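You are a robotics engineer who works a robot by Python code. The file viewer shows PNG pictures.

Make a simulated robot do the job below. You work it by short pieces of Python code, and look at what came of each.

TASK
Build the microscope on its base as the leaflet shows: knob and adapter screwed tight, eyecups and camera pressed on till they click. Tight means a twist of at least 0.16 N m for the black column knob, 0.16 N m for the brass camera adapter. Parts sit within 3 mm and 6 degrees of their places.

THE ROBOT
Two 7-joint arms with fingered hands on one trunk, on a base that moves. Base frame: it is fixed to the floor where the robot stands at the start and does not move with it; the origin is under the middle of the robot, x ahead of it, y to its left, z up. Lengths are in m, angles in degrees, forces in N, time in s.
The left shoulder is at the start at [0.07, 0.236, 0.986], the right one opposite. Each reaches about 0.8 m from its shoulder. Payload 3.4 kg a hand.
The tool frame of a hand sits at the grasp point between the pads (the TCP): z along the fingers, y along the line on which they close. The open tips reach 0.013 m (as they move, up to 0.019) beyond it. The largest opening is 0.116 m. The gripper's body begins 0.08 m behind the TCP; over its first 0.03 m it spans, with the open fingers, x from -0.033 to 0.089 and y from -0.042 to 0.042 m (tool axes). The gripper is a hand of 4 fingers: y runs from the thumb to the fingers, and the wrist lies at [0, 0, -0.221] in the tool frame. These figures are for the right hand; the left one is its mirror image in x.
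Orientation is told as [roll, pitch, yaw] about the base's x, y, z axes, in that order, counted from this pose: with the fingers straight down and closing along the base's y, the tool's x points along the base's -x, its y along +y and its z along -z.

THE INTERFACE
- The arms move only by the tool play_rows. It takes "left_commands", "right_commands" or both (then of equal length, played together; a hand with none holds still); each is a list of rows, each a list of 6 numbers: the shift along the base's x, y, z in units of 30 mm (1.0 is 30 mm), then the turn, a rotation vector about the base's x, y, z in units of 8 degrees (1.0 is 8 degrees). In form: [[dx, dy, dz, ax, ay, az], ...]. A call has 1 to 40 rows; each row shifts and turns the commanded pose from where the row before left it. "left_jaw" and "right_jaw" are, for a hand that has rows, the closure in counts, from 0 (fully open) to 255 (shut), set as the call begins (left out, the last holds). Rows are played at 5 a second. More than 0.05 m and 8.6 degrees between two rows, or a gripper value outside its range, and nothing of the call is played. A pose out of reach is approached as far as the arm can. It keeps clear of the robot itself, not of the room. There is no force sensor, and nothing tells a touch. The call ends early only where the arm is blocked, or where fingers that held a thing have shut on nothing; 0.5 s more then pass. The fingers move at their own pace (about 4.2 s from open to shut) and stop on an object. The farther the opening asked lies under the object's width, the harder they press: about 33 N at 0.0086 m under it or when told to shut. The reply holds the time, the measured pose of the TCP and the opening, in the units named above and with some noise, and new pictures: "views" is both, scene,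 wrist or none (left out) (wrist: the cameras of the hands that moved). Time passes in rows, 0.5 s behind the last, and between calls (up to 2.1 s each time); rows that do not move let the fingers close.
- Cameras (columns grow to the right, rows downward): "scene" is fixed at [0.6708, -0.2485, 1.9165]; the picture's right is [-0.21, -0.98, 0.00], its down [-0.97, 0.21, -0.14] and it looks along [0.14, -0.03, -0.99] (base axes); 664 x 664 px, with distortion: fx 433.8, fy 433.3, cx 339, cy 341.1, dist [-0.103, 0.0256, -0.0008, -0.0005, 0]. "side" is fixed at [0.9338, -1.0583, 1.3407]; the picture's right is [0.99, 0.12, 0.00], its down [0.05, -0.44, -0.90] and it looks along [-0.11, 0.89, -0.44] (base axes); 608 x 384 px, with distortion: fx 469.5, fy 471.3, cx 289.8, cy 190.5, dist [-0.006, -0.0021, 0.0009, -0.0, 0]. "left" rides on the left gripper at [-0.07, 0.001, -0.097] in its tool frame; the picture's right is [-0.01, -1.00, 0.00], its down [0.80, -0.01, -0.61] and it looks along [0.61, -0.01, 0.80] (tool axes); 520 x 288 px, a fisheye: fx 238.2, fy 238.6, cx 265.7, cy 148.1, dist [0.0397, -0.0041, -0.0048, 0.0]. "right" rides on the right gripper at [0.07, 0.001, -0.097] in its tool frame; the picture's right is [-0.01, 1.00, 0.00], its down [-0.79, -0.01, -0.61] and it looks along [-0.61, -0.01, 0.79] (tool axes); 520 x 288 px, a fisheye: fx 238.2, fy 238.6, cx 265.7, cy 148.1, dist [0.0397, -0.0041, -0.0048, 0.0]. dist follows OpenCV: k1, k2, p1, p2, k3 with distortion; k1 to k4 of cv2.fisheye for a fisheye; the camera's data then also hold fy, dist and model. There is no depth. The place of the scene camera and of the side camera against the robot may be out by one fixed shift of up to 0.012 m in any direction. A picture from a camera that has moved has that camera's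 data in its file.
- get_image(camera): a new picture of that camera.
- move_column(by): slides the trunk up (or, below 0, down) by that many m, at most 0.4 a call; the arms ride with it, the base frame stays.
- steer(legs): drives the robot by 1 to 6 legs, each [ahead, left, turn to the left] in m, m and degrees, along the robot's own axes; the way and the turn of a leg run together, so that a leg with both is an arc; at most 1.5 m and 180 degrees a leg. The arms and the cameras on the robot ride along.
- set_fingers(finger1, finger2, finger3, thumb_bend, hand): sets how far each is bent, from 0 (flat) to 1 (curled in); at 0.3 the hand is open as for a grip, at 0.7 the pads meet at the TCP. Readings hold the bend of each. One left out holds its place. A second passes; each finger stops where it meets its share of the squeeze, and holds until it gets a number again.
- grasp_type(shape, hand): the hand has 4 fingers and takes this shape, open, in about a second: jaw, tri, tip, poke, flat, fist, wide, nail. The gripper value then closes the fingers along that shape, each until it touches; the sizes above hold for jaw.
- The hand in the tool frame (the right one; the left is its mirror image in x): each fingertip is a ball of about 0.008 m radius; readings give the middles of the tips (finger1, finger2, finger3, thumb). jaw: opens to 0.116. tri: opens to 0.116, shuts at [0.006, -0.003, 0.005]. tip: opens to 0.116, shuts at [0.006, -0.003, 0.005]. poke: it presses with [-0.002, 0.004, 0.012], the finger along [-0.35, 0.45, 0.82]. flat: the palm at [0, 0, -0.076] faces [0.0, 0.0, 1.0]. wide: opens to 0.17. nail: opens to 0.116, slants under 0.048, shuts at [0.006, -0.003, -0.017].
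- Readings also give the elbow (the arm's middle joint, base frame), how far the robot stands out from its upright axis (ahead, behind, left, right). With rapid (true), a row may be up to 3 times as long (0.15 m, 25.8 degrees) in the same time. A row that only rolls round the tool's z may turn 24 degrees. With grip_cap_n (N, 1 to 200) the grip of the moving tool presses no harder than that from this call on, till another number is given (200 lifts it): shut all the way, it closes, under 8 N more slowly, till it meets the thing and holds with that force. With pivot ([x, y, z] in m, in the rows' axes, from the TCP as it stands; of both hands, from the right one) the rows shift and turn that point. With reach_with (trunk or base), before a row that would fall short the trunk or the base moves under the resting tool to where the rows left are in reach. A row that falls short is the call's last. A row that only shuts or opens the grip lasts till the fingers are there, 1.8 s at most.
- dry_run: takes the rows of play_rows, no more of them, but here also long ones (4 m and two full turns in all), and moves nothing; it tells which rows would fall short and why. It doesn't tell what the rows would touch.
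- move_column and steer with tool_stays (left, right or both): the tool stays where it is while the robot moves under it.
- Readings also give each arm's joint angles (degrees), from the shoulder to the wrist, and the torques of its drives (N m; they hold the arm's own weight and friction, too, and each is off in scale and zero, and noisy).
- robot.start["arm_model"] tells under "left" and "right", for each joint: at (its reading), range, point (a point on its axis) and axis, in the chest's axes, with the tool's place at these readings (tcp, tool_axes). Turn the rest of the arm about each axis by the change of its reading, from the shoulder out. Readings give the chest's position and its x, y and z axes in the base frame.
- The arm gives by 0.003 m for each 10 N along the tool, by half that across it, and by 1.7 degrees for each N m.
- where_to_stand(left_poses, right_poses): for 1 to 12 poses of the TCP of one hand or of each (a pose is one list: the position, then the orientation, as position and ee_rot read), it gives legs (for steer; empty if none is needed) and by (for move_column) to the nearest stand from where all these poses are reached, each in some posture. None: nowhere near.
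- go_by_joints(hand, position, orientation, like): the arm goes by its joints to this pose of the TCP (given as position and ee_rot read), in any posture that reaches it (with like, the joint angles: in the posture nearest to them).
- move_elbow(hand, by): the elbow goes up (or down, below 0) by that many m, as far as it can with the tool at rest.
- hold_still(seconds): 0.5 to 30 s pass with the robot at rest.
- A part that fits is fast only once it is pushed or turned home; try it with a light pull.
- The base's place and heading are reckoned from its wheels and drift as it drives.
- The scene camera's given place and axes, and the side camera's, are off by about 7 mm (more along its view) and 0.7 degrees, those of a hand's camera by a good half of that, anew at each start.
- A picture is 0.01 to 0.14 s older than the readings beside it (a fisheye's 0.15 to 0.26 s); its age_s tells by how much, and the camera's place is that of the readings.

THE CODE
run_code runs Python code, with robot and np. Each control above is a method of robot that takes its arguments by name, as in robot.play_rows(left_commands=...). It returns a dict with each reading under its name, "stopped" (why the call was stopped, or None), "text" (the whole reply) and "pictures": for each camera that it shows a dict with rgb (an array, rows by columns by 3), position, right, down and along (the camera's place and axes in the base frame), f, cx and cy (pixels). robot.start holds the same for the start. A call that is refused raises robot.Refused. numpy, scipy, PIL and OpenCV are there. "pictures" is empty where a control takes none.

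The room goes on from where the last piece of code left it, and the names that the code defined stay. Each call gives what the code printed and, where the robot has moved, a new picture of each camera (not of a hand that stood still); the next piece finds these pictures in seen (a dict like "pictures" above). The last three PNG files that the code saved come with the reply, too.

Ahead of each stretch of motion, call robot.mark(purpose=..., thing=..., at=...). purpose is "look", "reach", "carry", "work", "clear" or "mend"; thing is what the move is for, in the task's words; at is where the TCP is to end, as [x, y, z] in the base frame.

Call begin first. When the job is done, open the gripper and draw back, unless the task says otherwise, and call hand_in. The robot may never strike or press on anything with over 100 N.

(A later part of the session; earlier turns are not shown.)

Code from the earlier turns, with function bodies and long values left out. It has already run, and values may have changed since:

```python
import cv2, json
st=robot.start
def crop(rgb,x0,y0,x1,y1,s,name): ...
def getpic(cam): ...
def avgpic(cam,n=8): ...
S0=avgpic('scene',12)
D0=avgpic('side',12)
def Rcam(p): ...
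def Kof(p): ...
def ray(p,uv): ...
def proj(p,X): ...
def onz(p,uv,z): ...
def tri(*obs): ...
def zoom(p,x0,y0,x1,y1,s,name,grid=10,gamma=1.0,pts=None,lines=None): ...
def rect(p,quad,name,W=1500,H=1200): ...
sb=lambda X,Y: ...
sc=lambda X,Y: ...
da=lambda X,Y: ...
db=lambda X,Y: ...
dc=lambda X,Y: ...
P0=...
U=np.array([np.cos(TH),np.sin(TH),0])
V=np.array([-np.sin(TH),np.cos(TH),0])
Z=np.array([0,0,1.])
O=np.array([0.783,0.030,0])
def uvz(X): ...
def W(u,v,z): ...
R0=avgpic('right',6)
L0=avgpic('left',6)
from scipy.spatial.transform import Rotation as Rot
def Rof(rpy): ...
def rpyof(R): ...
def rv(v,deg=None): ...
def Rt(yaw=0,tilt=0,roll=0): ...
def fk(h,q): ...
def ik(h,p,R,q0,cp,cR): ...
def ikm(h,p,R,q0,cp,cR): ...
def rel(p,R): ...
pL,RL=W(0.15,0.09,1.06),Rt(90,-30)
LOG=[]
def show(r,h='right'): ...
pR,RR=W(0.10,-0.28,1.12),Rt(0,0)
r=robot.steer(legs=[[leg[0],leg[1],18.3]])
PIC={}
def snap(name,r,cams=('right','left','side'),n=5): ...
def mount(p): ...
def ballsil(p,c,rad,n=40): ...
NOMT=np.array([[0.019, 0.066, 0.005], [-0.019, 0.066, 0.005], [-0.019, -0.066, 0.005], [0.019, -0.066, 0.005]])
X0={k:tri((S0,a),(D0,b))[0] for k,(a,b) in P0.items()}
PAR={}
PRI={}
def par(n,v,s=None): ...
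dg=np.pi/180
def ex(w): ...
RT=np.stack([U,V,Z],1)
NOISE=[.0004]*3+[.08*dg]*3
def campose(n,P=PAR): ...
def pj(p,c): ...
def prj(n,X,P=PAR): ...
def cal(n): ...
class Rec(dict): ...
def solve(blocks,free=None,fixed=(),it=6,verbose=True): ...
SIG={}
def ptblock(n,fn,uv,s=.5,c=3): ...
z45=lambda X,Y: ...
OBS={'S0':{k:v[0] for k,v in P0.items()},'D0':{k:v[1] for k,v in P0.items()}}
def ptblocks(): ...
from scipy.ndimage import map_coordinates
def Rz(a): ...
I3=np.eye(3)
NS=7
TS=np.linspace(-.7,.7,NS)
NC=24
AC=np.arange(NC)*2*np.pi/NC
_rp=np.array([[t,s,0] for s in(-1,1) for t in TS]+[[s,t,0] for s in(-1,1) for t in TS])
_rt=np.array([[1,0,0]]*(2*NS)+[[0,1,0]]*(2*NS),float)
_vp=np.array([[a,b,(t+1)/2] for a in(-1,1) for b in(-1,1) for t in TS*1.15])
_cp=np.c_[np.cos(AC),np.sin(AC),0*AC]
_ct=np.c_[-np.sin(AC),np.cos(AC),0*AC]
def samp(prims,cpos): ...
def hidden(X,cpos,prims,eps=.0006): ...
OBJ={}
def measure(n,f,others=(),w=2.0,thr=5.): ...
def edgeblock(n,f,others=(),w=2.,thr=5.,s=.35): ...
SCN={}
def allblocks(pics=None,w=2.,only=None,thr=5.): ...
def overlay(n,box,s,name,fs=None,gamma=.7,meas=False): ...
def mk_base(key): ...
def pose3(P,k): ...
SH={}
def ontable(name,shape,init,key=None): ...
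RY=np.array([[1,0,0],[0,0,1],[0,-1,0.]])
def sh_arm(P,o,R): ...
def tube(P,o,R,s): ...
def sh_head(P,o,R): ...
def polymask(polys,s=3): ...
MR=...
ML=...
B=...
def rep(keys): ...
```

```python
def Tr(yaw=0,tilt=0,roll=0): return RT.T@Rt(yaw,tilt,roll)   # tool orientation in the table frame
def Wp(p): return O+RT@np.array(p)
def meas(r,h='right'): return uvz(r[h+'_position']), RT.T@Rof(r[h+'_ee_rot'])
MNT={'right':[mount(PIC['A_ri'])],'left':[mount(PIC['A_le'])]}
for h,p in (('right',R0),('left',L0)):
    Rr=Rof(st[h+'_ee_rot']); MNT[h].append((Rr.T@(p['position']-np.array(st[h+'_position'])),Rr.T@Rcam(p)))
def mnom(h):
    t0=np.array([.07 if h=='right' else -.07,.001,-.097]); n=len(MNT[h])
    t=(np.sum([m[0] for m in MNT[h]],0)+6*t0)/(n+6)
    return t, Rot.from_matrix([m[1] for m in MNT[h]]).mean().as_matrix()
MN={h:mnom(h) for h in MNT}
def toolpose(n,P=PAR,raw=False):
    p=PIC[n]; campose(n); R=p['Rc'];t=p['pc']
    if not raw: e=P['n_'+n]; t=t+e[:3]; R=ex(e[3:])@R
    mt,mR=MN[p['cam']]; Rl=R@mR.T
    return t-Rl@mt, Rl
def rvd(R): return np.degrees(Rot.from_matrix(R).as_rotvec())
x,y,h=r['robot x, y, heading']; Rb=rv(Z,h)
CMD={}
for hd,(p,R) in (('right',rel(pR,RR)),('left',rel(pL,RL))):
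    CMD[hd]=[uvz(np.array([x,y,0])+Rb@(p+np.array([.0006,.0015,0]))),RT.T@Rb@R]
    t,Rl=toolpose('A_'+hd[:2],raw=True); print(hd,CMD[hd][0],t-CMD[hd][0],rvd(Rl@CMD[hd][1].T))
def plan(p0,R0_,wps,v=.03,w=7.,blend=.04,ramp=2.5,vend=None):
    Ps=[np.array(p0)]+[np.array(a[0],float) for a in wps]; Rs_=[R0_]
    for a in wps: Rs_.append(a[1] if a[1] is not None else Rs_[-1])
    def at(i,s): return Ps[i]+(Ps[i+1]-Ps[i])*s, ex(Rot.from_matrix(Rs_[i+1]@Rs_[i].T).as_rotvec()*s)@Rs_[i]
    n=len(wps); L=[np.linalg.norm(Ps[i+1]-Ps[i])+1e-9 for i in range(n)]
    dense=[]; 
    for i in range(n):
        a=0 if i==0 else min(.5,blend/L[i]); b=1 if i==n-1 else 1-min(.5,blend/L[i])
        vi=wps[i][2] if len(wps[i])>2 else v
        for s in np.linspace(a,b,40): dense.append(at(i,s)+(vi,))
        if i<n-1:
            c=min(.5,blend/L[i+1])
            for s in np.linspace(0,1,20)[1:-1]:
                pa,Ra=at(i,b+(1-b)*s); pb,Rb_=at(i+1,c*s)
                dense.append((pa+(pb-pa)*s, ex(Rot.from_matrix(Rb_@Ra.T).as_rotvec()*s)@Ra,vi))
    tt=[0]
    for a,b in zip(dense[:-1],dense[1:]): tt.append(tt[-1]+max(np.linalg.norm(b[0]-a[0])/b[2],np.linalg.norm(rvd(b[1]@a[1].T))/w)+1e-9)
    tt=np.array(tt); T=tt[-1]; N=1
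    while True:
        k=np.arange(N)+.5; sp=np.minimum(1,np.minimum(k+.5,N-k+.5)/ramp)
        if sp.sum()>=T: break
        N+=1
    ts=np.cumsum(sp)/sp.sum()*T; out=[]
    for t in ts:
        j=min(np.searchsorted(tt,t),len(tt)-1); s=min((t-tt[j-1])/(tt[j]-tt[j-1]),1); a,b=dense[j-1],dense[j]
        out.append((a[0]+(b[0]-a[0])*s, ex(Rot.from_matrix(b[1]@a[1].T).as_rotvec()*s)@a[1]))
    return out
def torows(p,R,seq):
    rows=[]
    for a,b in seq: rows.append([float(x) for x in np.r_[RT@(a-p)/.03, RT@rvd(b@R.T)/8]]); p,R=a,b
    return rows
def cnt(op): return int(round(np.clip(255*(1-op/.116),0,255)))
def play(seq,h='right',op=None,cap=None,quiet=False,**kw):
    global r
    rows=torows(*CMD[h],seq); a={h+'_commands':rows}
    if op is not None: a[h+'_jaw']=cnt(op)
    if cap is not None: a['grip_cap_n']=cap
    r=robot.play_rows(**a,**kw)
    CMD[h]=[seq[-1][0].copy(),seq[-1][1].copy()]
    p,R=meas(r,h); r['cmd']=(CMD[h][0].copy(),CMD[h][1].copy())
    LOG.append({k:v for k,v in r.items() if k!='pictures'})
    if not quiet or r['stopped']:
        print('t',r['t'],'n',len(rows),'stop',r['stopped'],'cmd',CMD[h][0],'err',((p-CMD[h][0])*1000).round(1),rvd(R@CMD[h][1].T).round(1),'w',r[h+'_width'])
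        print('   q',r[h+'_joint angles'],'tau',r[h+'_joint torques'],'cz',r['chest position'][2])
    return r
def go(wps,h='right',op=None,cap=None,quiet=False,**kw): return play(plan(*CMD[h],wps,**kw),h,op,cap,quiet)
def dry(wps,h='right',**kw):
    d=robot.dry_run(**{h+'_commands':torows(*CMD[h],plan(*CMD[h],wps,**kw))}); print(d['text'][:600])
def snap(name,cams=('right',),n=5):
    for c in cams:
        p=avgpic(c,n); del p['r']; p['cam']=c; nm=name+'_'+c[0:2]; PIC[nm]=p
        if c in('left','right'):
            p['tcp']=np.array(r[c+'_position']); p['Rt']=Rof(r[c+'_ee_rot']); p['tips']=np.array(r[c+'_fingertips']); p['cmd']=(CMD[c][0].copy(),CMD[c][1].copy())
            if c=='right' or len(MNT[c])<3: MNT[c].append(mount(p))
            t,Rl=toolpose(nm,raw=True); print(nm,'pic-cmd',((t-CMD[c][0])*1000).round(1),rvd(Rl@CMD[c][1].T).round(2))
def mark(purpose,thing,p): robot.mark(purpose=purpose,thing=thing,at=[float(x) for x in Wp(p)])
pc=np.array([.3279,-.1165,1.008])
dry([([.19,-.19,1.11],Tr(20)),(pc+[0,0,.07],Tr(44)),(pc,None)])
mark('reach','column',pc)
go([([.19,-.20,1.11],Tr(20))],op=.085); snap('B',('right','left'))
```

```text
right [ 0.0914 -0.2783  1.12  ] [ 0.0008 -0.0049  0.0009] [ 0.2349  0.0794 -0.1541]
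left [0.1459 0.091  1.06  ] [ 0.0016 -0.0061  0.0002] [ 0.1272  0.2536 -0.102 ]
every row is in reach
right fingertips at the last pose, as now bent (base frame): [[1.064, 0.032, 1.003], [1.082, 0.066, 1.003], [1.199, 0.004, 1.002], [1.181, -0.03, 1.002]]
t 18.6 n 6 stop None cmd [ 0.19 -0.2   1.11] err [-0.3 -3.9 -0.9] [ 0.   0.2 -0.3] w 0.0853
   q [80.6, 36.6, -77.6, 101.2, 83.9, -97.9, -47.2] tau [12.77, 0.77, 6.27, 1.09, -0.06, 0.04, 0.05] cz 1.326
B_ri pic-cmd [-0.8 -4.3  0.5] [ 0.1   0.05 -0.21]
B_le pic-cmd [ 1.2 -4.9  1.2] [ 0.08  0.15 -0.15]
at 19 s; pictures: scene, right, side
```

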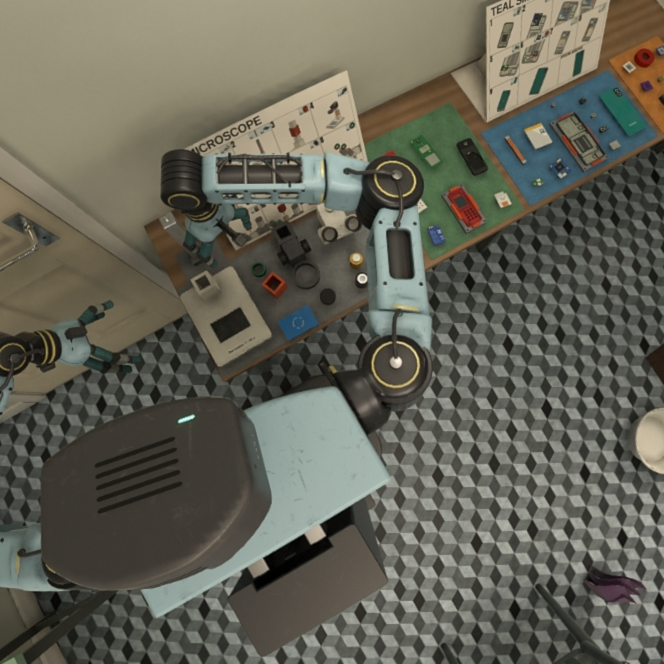

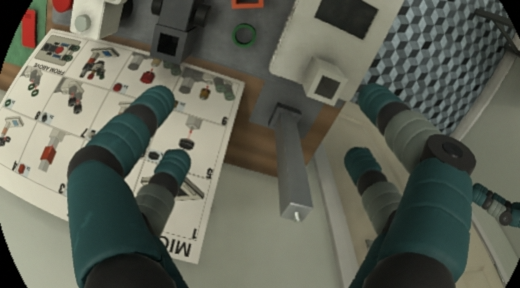

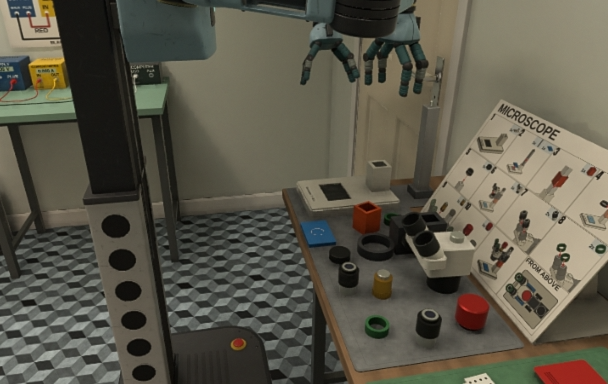

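```python
CMD['right'][0]+=np.array([0,-.0044,.0002]); CMD['right'][1]=ex(np.array([.1,.1,-.2])*dg)@CMD['right'][1]
CMD['left'][0]+=np.array([.0015,-.0055,.0006]); CMD['left'][1]=ex(np.array([.1,.2,-.15])*dg)@CMD['left'][1]
NOISE=[.00045]*3+[.07*dg]*3
def fuse(n):
    p=PIC[n]; mt,mR=MN[p['cam']]
    R1_=RT.T@Rcam(p); t1=uvz(p['position']); R2=RT.T@p['Rt']@mR; t2=uvz(p['tcp']+p['Rt']@mt)
    p['Rc']=Rot.from_matrix([R1_,R2]).mean().as_matrix(); p['pc']=(t1+t2)/2
    if 'n_'+n not in PAR: par('n_'+n,np.zeros(6),NOISE)
    PRI['n_'+n]=(np.zeros(6),np.array(NOISE))
def fingerpts(tips):
    out=[]
    for t in tips:
        s=1 if len(out)<2 else -1
        a=np.array([.033,-.072]); b=np.array([s*t[1],t[2]]); d=np.linalg.norm(b-a); L1,L2=.047,.041
        x=min((L1*L1-L2*L2+d*d)/(2*d),L1); hh=np.sqrt(max(L1*L1-x*x,0)); e=(b-a)/d; k=a+x*e+hh*np.array([e[1],-e[0]])
        c=np.vstack([np.linspace(a,k,9),np.linspace(k,b,9)])
        out.append(np.c_[np.full(18,t[0]),s*c[:,0],c[:,1]])
    return out
def fmask(n):
    p=PIC[n]; t,R=toolpose(n); q=cal(n); m=np.zeros((288,520),np.uint8)
    for F in fingerpts(p['tips']):
        for i,c in enumerate(F):
            cv2.fillPoly(m,[np.int32(ballsil(q,t+R@c,.0125 if i<15 else .0095).round())],1)
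    p['mask']=cv2.dilate(m,np.ones((5,5),np.uint8))
def snap(name,cams=('right',),n=5,objs=None):
    for c in cams:
        p=avgpic(c,n); del p['r']; p['cam']=c; nm=name+'_'+c[0:2]; PIC[nm]=p
        PAR.pop('n_'+nm,None)
        if c in('left','right'):
            p['tcp']=np.array(r[c+'_position']); p['Rt']=Rof(r[c+'_ee_rot']); p['tips']=np.array(r[c+'_fingertips']); p['cmd']=(CMD[c][0].copy(),CMD[c][1].copy())
            MNT[c].append(mount(p)); fuse(nm)
            t,Rl=toolpose(nm,raw=True); print(nm,'pic-cmd',((t-CMD[c][0])*1000).round(1),rvd(Rl@CMD[c][1].T).round(2))
            if c=='left': p['mask']=ML
            else: fmask(nm)
        SCN[nm]=list(OBJ.values())
for n in ['A_ri','A_le','B_ri','B_le']: fuse(n)
fmask('B_ri'); SCN['B_ri']=list(OBJ.values()); print(PIC['B_ri']['tips'])
PAR['hold_d'][1]=.0183
for w in (3,1.8,1.5):
    B=allblocks(w=w); solve(B,it=3)
rep(['m_right','m_left','col','base','zt','n_A_ri','n_B_ri'])
pc=np.r_[PAR['col'][:2],1.008]
go([(pc+[-.02,-.015,.085],Tr(42)),(pc+[0,0,.06],Tr(43.5))],op=.05); snap('C',('right',))
for w in (3,1.8,1.5):
    B=allblocks(w=w); solve(B,it=3)
rep(['m_right','m_left','col','col_d','base','zt','n_A_ri','n_B_ri','n_C_ri'])
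overlay('B_ri',(0,0,520,288),3,'a.png'); overlay('C_ri',(100,0,440,220),4,'b.png')
```

```text
[[ 0.0189  0.0501  0.0052]
 [-0.0187  0.0493  0.0053]
 [-0.0189 -0.0505  0.0045]
 [ 0.0193 -0.0514  0.0051]]
n 4885 median|r| 0.59
n 4747 median|r| 0.5
n 4692 median|r| 0.49
m_right [-0.  -1.3  7.4] [-0.07  0.21  0.04] +- [1.7 2.2 2.7] [0.1  0.14 0.17]
m_left [-1.7  4.8  2.1] [-0.24  0.33  0.16] +- [1.9 2.9 2.4] [0.09 0.2  0.13]
col [ 326.9 -117.5  -30.6]
base [219.5 -99.6  -5.6]
zt [805.5]
n_A_ri [-0.1  0.   0.2] [-0.03 -0.04  0.03] +- [0.4 0.4 0.4] [0.06 0.06 0.05]
n_B_ri [ 0.1 -0.  -0.3] [ 0.02  0.04 -0.02] +- [0.4 0.4 0.3] [0.06 0.06 0.05]
t 20.8 n 8 stop None cmd [ 0.3269 -0.1175  1.068 ] err [0.2 1.1 0.1] [-0.1 -0.1 -0.1] w 0.0496
   q [83.3, -3.8, -80.8, 33.4, 78.2, -89.4, -97.7] tau [15.49, 0.06, 3.04, 1.5, -0.1, 0.04, 0.04] cz 1.3263
C_ri pic-cmd [ 0.1  0.8 -0.1] [-0.03 -0.02 -0.09]
n 4991 median|r| 0.59
n 4862 median|r| 0.5
n 4803 median|r| 0.49
m_right [ 0.4 -0.1  8.3] [-0.03  0.18  0.18] +- [1.5 2.1 2.6] [0.08 0.13 0.16]
m_left [0.5 4.2 1.1] [-0.24  0.23  0.24] +- [1.3 2.8 1.7] [0.09 0.19 0.12]
col [ 328.9 -117.2  -31.2]
col_d [ 14.8 224.    3.   12. ]
base [221.3 -99.   -8.4]
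zt [804.9]
n_A_ri [-0.2  0.1  0.2] [-0.04 -0.03  0.04] +- [0.4 0.4 0.3] [0.05 0.06 0.05]
n_B_ri [ 0.3 -0.3 -0.3] [-0.01  0.01 -0.02] +- [0.4 0.3 0.3] [0.05 0.06 0.05]
n_C_ri [-0.2  0.2 -0. ] [ 0.03  0.05 -0.02] +- [0.4 0.4 0.4] [0.06 0.06 0.06]
at 21 s; pictures: scene, right, side, a.png, b.png
```

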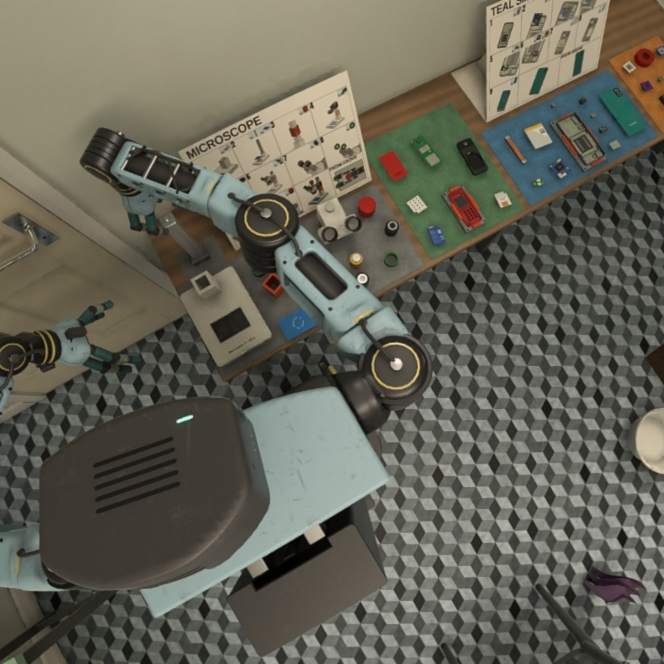

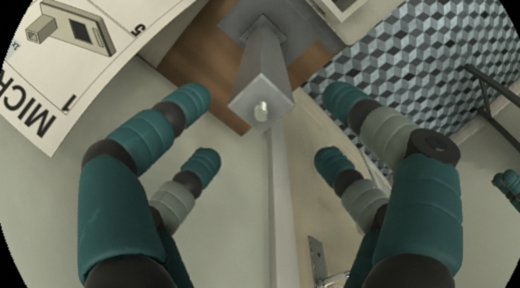

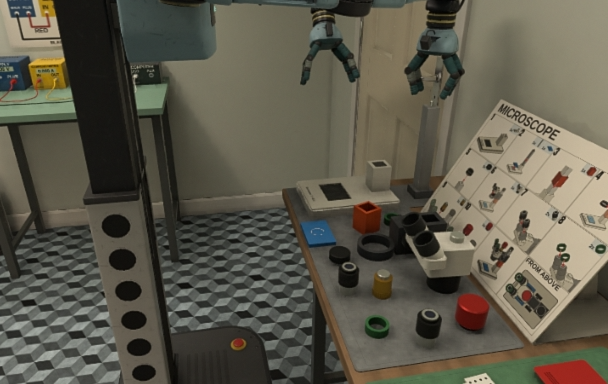

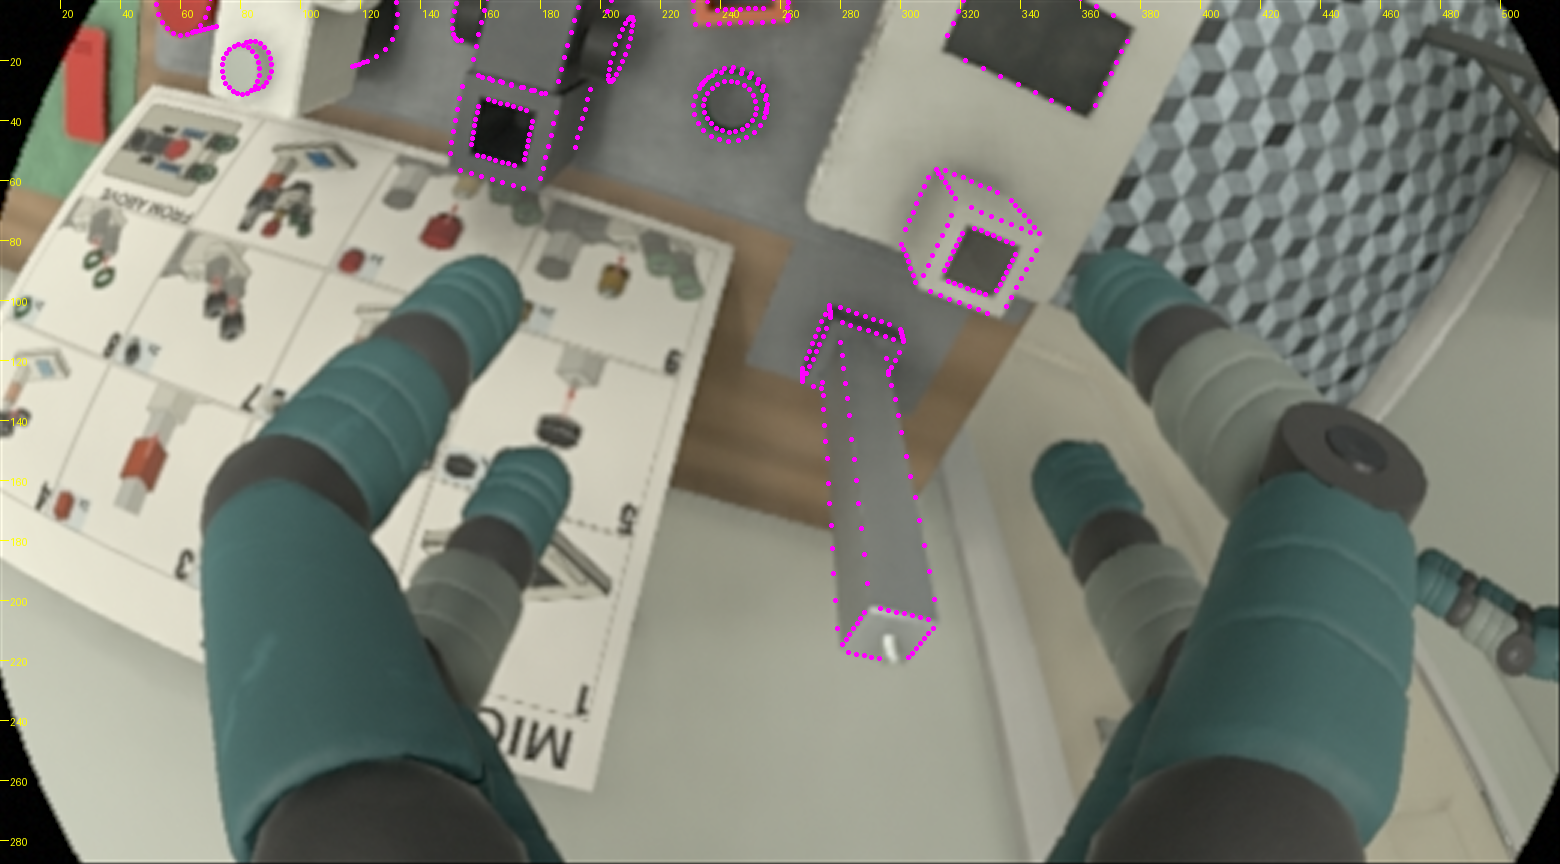

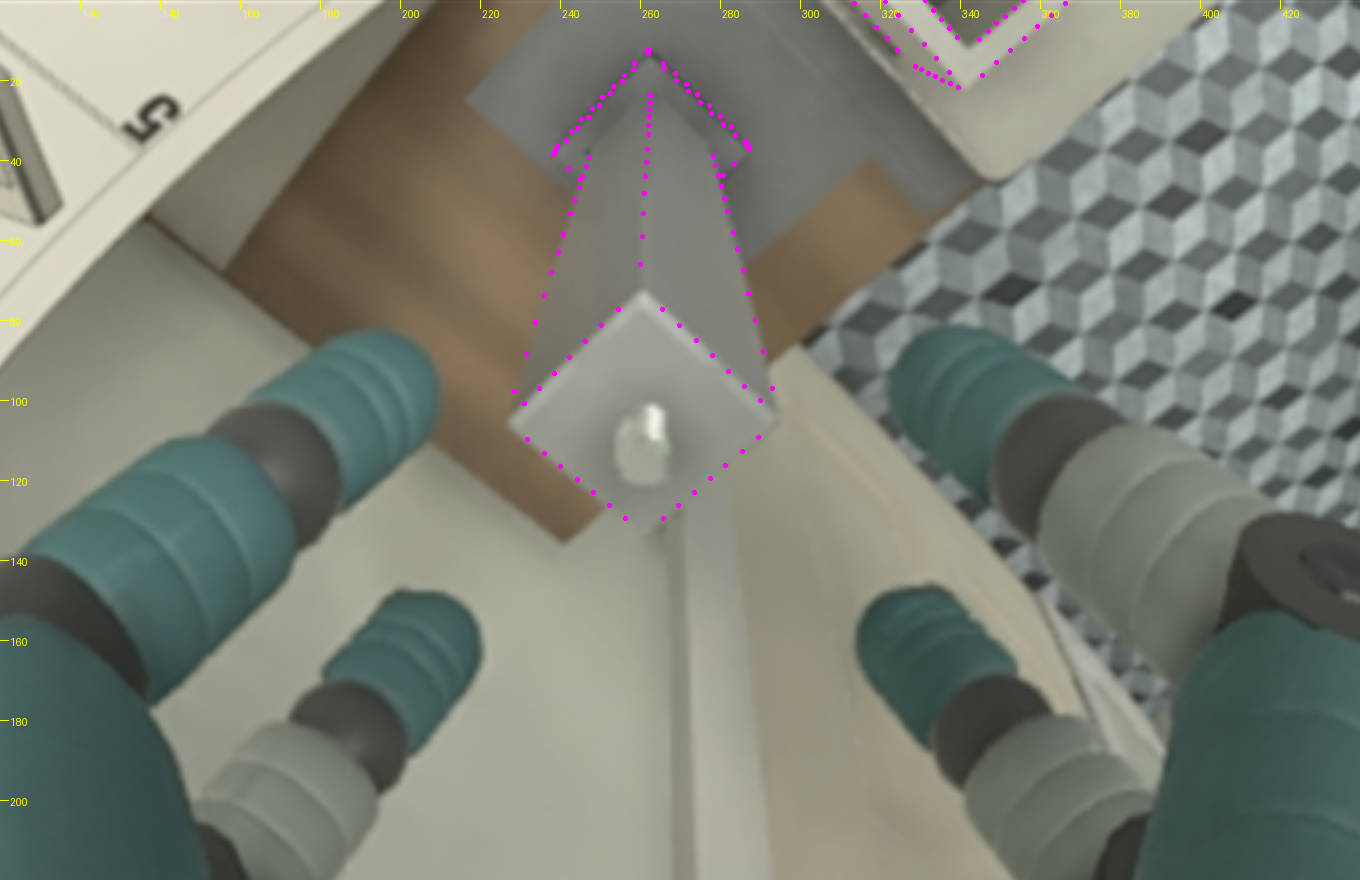

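```python
par('tip_d',[.008],.0005)
def tipblocks(n,w=2.5):
    p=PIC[n]; out=[]; mt,mR=MN[p['cam']]; FP=fingerpts(p['tips'])
    measure(n,OBJ['base'])
    if 'spl' not in p:
        from scipy.ndimage import spline_filter
        p['spl']=[spline_filter(255*(p['rgbf'][...,c]/255)**.85) for c in range(3)]
    for i,tp in enumerate(p['tips']):
        k='t_%s_%d'%(n,i)
        if k not in PAR: par(k,[np.sign(tp[0])*.019,tp[1],(tp[2]+.005)/2],[.0001,.0004,.0003])
        dd=FP[i][-1]-FP[i][-3]; dd/=np.linalg.norm(dd)
        def sil(P,k=k,dd=dd):
            m=P['m_'+p['cam']]; t=mt+mR@m[:3]; R=mR@ex(m[3:]); c=P[k]; rad=P['tip_d'][0]
            d=c-t; L=np.linalg.norm(d); d=d/L; a=dd-d*(dd@d); a/=np.linalg.norm(a); b=np.cross(d,a); s=rad/L
            an=np.linspace(-1.2,1.2,13)
            X=np.vstack([c-d*rad*s+rad*np.sqrt(1-s*s)*(np.outer(np.cos(an),a)+np.outer(np.sin(an),b)),c])
            return pj(p,(X-t)@R)
        uv=sil(PAR); nr=uv[:-1]-uv[-1]; nr/=np.linalg.norm(nr,axis=1,keepdims=True); uv=uv[:-1]
        s=np.arange(-w-.5,w+.51,.25); Q=uv[:,None,:]+s[None,:,None]*nr[:,None,:]
        pf=np.stack([map_coordinates(p['spl'][c],[Q[...,1],Q[...,0]],order=3,prefilter=False) for c in range(3)],-1)
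        G=np.linalg.norm(pf[:,4:]-pf[:,:-4],axis=2); m_=uv+s[2:-2][G.argmax(1)][:,None]*nr
        def b(P,sil=sil,m_=m_,nr=nr): return ((sil(P)[:-1]-m_)*nr).sum(1)/.5
        b.w=.4; b.m=m_; b.sil=sil; out.append(b)
    return out
TIPPICS=['A_ri','B_ri','C_ri','A_le']
for w in (5,3,2):
    TB=[b for n in TIPPICS for b in tipblocks(n,w)]
    solve(allblocks(w=1.5)+TB,it=3)
rep(['m_right','m_left','m_side','tip_d','col','col_d','base','zt','n_A_ri','n_B_ri','n_C_ri','n_A_le'])
for k in PAR:
    if k[:2]=='t_': print(k,((PAR[k]-PRI[k][0])*1000).round(1),end='; ')
zoom(PIC['C_ri'],160,60,380,200,6,'a.png',grid=20,gamma=.8,lines=[b.sil(PAR)[:-1] for b in TB[8:12]])
```

```text
n 5002 median|r| 0.51
n 5001 median|r| 0.5
n 5006 median|r| 0.5
m_right [-1.3  1.   8.3] [-0.11  0.18  0.17] +- [0.2 0.2 0.3] [0.07 0.07 0.06]
m_left [ 4.   3.8 -0.6] [-0.24  0.2   0.18] +- [0.4 0.3 0.4] [0.09 0.1  0.08]
m_side [-7.6  4.2  2.8] [-0.06  0.66  0.62] +- [1.5 1.1 1.8] [0.05 0.08 0.07]
tip_d [7.8]
col [ 331.9 -117.5  -30.4]
col_d [ 14.9 225.4   3.   12. ]
base [223.8 -99.2  -8.3]
zt [803.3]
n_A_ri [-0.1  0.4  0.3] [-0.01 -0.01  0.03] +- [0.4 0.4 0.3] [0.05 0.06 0.05]
n_B_ri [ 0.4 -0.2 -0.2] [ 0.    0.01 -0.04] +- [0.3 0.3 0.3] [0.05 0.05 0.05]
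n_C_ri [ 0.3  0.1 -0. ] [ 0.02  0.02 -0.03] +- [0.3 0.3 0.4] [0.05 0.06 0.06]
n_A_le [-0.7 -0.2 -0. ] [-0.    0.01 -0.04] +- [0.4 0.4 0.4] [0.07 0.06 0.06]
t_A_ri_0 [-0.1  0.6 -0.4]; t_A_ri_1 [ 0.   0.1 -0. ]; t_A_ri_2 [ 0.  -0.8 -0.1]; t_A_ri_3 [ 0.  -0.1  0.1]; t_B_ri_0 [-0.  -0.4  0.1]; t_B_ri_1 [ 0.   0.6 -0.1]; t_B_ri_2 [0.  0.1 0.2]; t_B_ri_3 [-0.1  0.3 -0.1]; t_C_ri_0 [-0.  -0.4 -0. ]; t_C_ri_1 [ 0.  -0.3  0.2]; t_C_ri_2 [0.  0.1 0.3]; t_C_ri_3 [-0.1  0.  -0.2]; t_A_le_0 [ 0.  -0.  -0.1]; t_A_le_1 [-0.   0.4  0.1]; t_A_le_2 [-0.  -0.   0.2]; t_A_le_3 [ 0.   0.2 -0.1];
at 21 s; pictures: a.png
```

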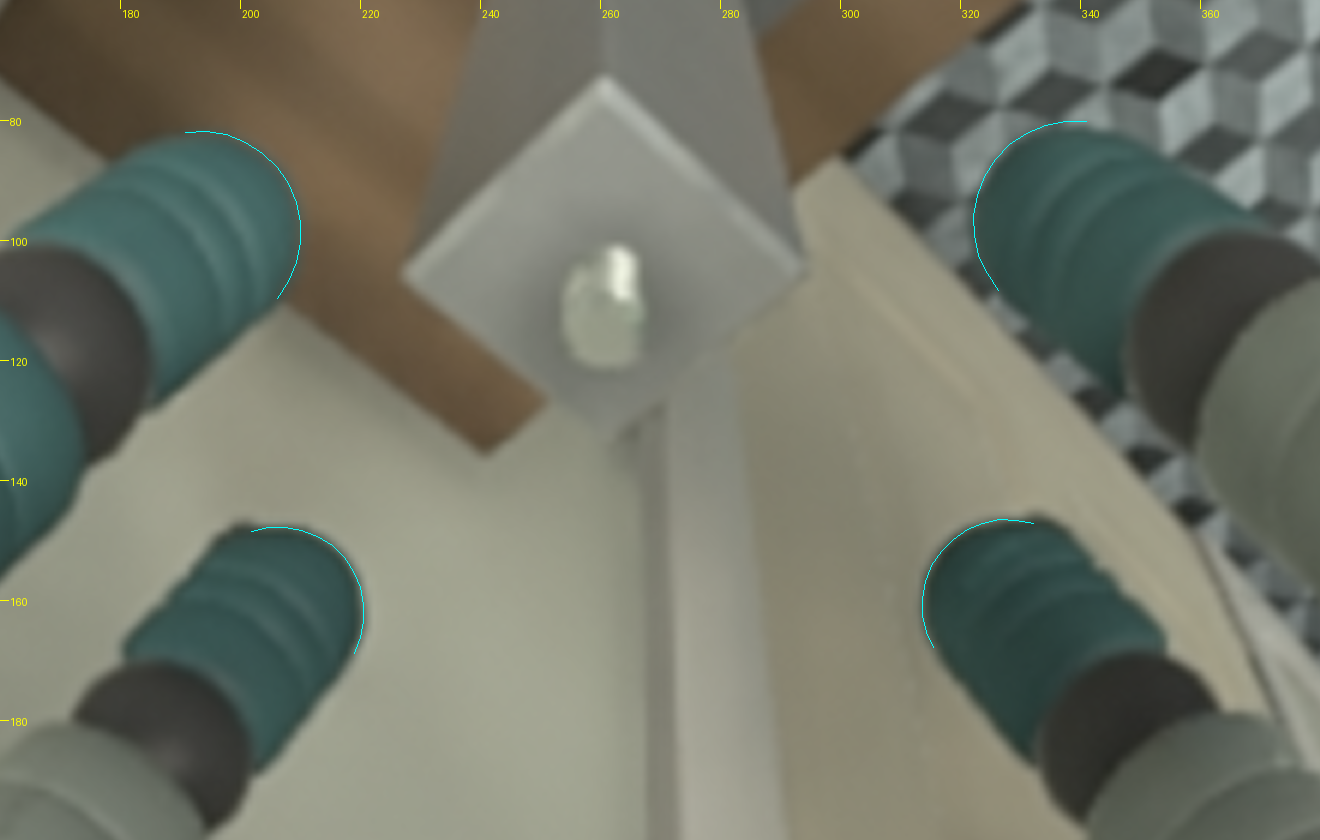

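```python
pc=np.r_[PAR['col'][:2]-[.0002,.0005],1.012]
mark('reach','column',pc)
go([(pc+[0,0,.03],Tr(43.3)),(pc,None)],op=.032,v=.015,blend=.015)
def still(n=1,h='right',**kw): return play([(CMD[h][0].copy(),CMD[h][1].copy())]*n,h,**kw)
still(1,op=0,cap=25); print(r['right_fingertips'],r['right_bend'])
snap('D',('right','side'))
overlay('D_ri',(100,0,440,260),4,'a.png',fs=[OBJ['col'],OBJ['hold']])
```

```text
t 23.2 n 6 stop None cmd [ 0.3317 -0.118   1.012 ] err [ 0.3  0.  -0.6] [-0.1  0.1  0.1] w 0.0309
   q [79.2, -13.8, -80.8, 13.0, 76.2, -82.2, -107.4] tau [16.21, -1.39, 1.61, 1.25, 0.02, 0.02, -0.02] cz 1.3263
t 25.0 n 1 stop None cmd [ 0.3317 -0.118   1.012 ] err [ 1.7  1.  -0.9] [0.  0.  0.1] w 0.0076
   q [79.1, -13.8, -80.8, 13.0, 76.2, -82.1, -107.5] tau [17.38, -0.45, 1.57, 1.5, -0.11, -0.08, 0.01] cz 1.3263
[[0.0187, 0.0092, 0.004], [-0.0185, 0.0089, 0.0042], [-0.0185, -0.0101, 0.0036], [0.0199, -0.0074, 0.0026]] [0.7, 0.7, 0.69, 0.68]
D_ri pic-cmd [ 0.4  1.2 -1.3] [0.04 0.05 0.17]
at 25 s; pictures: scene, right, side, a.png
```

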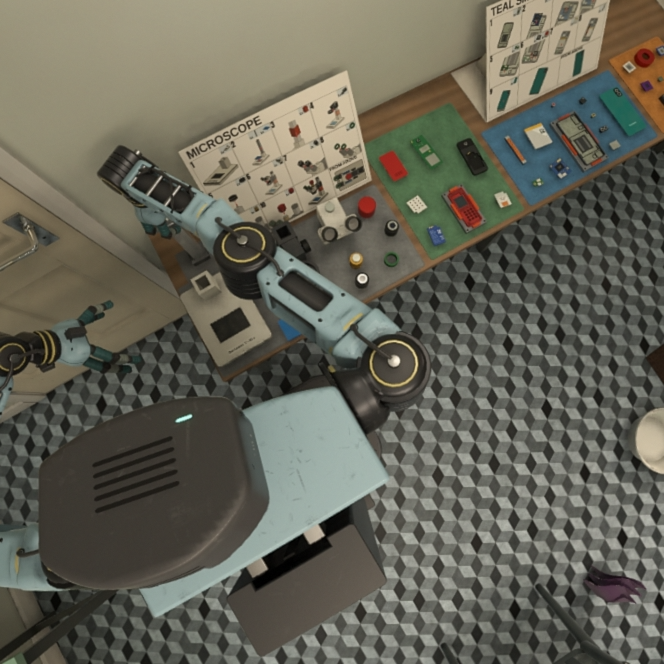

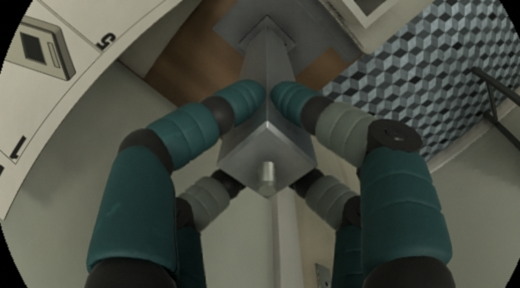

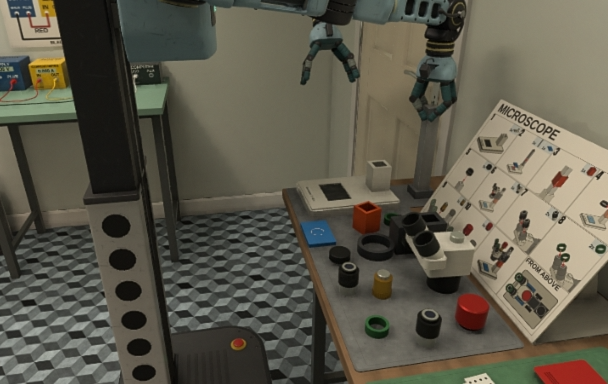

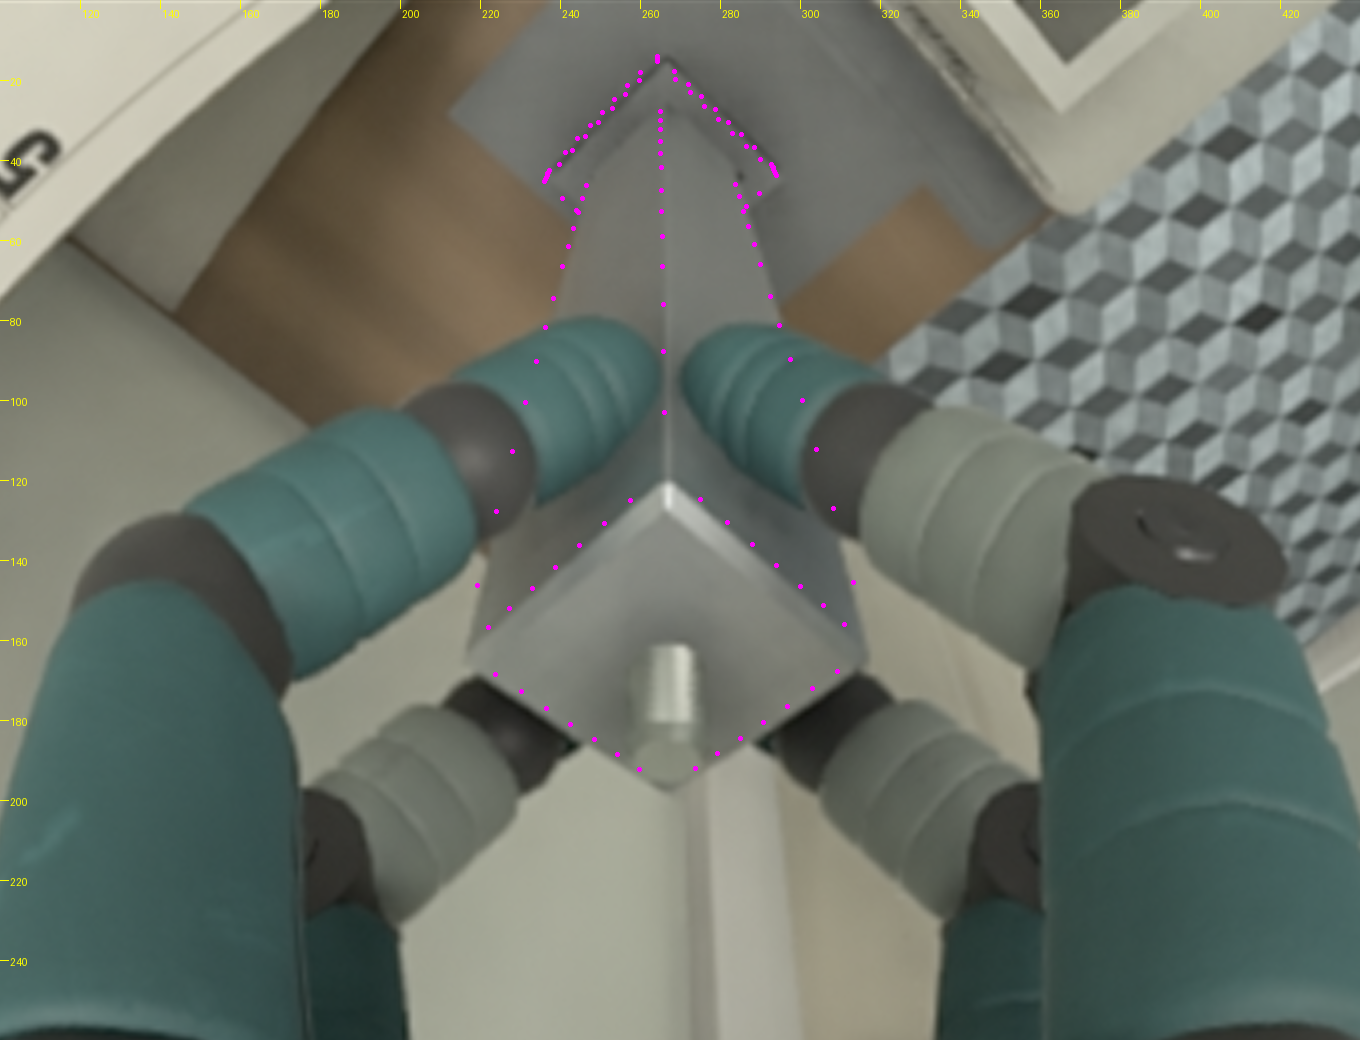

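```python
ps=np.r_[PAR['base'][:2],1.012+.0205]
mark('carry','column',ps)
go([(pc+[0,0,.04],None)],v=.010); print(r['right_fingertips'],r['right_bend'])
snap('E',('right','side','left'))
zoom(PIC['E_si'],350,40,470,210,6,'a.png',gamma=.7); zoom(PIC['E_le'],280,20,420,160,7,'b.png',gamma=.7)
```

```text
t 26.6 n 6 stop None cmd [ 0.3317 -0.118   1.052 ] err [ 1.3  0.2 -0.2] [-0.1  0.1  0.1] w 0.0076
   q [83.5, -6.8, -85.5, 26.6, 82.3, -86.5, -101.0] tau [17.58, -1.0, 3.19, 0.71, 0.0, -0.02, -0.03] cz 1.3248
[[0.0187, 0.0092, 0.004], [-0.0185, 0.0089, 0.0042], [-0.0185, -0.0101, 0.0036], [0.0194, -0.0076, 0.003]] [0.7, 0.69, 0.69, 0.68]
E_ri pic-cmd [ 1.4 -0.6 -0.4] [-0.06  0.11  0.14]
E_le pic-cmd [-0.8  1.2  0.4] [-0.11 -0.04  0.02]
at 27 s; pictures: scene, right, side, a.png, b.png
```

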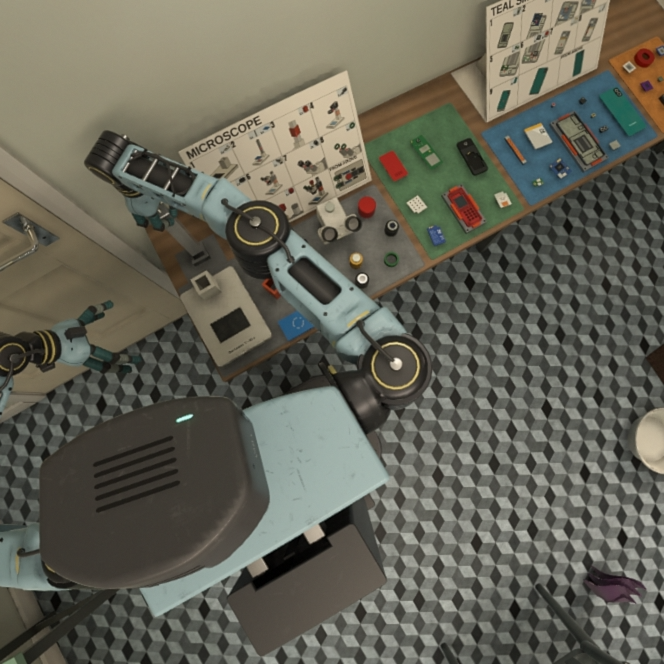

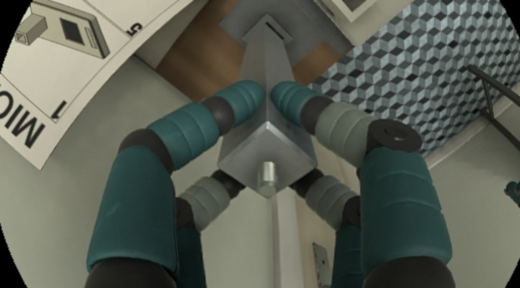

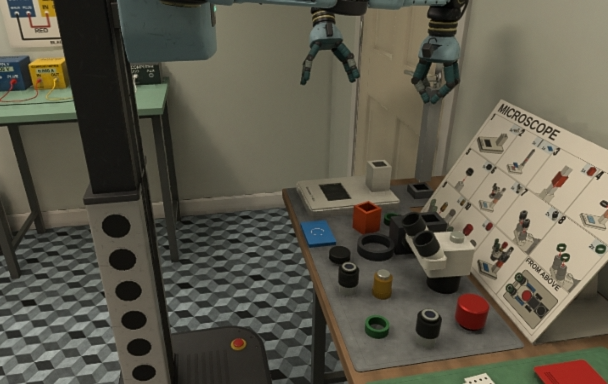

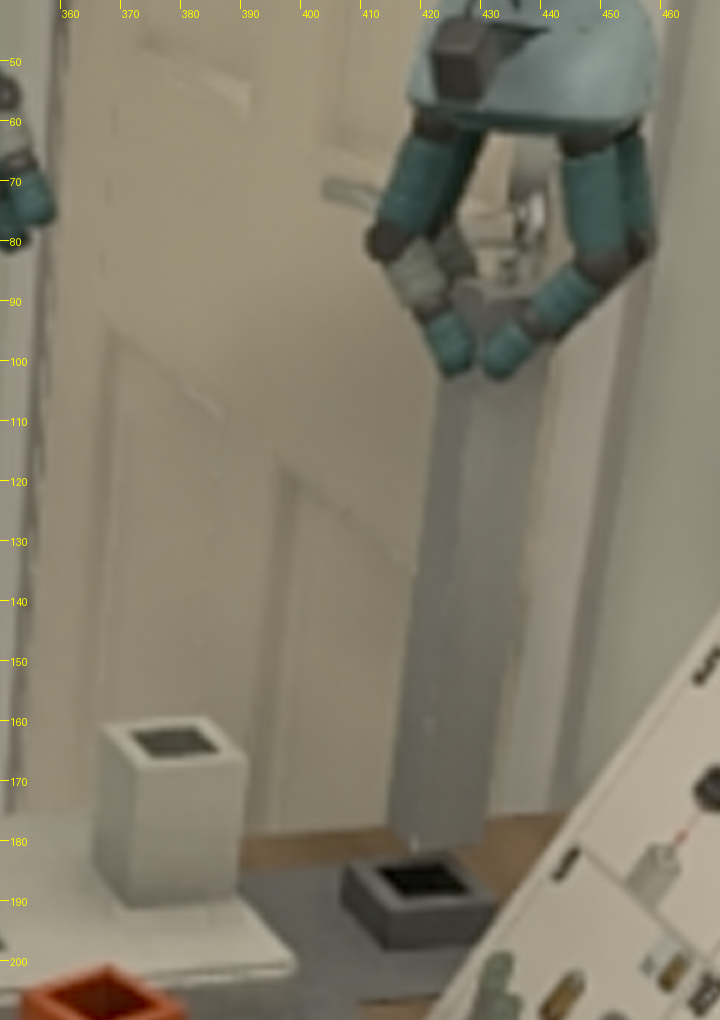

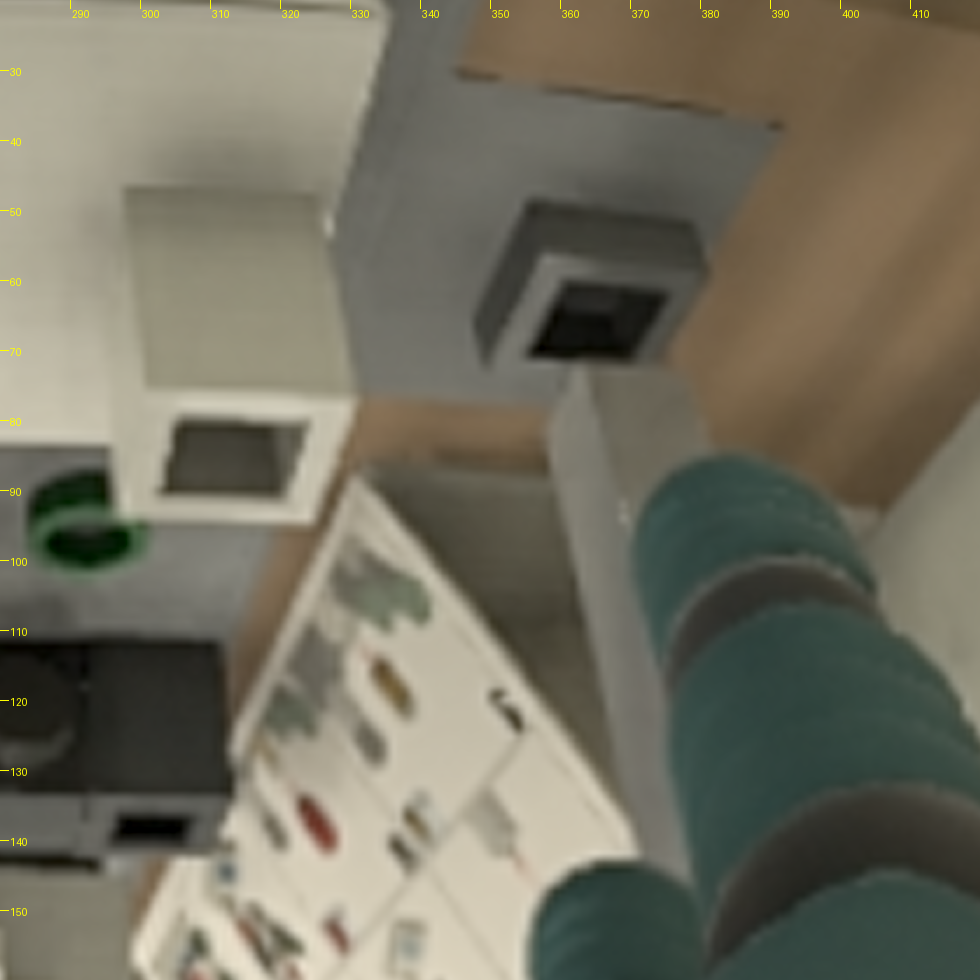

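```python
for n in ['D_ri','D_si','E_ri','E_si','E_le']: SCN.pop(n)
HAND={}
def grabbed(name,shape,n,o,R):
    t,Rl=toolpose(n); HAND[name]=(shape,Rl.T@R)
    par('h_'+name,np.r_[Rl.T@(o-t),0,0,0],[.004]*3+[2*dg]*3); OBJ.pop(name,None)
def heldpose(name,n,P=PAR,key=None):
    t,Rl=toolpose(n,P); h=P[key or 'h_'+name]
    return t+Rl@h[:3], Rl@ex(h[3:])@HAND[name][1]
def addheld(name,sn,key=None):
    f=lambda P:SH[HAND[name][0]](P,*heldpose(name,sn+'_ri',P,key))
    for c in('ri','le','si','sc'):
        if sn+'_'+c in SCN: SCN[sn+'_'+c].append(f)
    return f
grabbed('col','col','D_ri',*pose3(PAR,'col'))
SH['col']=lambda P,o,R:(lambda d:[('box',o,R,(d[0],d[0],.004,d[1]/4),'s'),('box',o,R,(d[0],d[0],d[1]/4-.002,d[1]/2),'s'),('box',o,R,(d[0],d[0],d[1]/2-.002,d[1]),'ts'),('cyl',o,R,(d[2],d[1],d[1]+d[3]),'')])(P['col_d'])
yb=np.degrees(PAR['base'][2])
go([(pc+[0,0,.098],None),(np.r_[PAR['base'][:2],1.108],Tr(45+yb))],v=.022,blend=.035)
snap('F',('right','side','left')); fh=addheld('col','F')
def fitstop(sn,free,ws=(4,2.5,1.5),extra=(),thr=5.):
    pics=[sn+'_'+c for c in('ri','le','si','sc') if sn+'_'+c in SCN]
    for w in ws:
        B=allblocks(pics,w,thr=thr); solve(B+list(extra),free=list(free)+['n_'+p for p in pics],it=3,verbose=(w==ws[-1]))
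    rep(list(free)+['n_'+p for p in pics if 'n_'+p in PAR])
fitstop('F',['h_col'])
o,R=heldpose('col','F_ri'); print(o,rvd(R),PAR['base'])
overlay('F_ri',(200,0,340,110),8,'a.png'); overlay('F_le',(270,30,390,230),6,'b.png'); overlay('F_si',(350,50,420,200),7,'c.png')
```

```text
t 29.0 n 9 stop None cmd [ 0.2238 -0.0992  1.108 ] err [-1.6 -0.9 -0.5] [ 0.2 -0.1 -0.1] w 0.0069
   q [85.1, 14.9, -82.8, 80.4, 84.2, -94.8, -70.3] tau [14.91, -0.64, 7.16, 0.66, 0.08, -0.1, -0.02] cz 1.3269
F_ri pic-cmd [-1.5 -0.9 -0.4] [ 0.17 -0.01 -0.14]
F_le pic-cmd [-0.8  1.3  0.4] [-0.11 -0.04  0.02]
n 2352 median|r| 0.6
h_col [  0.6   0.3 206.5] [-0.26  0.08 -0.97] +- [0.3 0.2 0.3] [0.06 0.09 0.33]
n_F_ri [ 0.9 -0.1  0.1] [ 0.02 -0.22 -0.05] +- [0.3 0.3 0.3] [0.05 0.04 0.06]
n_F_le [ 0.3 -0.4 -0.5] [0.08 0.06 0.03] +- [0.3 0.2 0.3] [0.03 0.04 0.02]
[ 0.2237 -0.0997  0.9014] [ 0.278  -0.0462  0.0864] [ 0.2238 -0.0992 -0.0083]
at 29 s; pictures: scene, right, side, a.png, b.png, c.png
```

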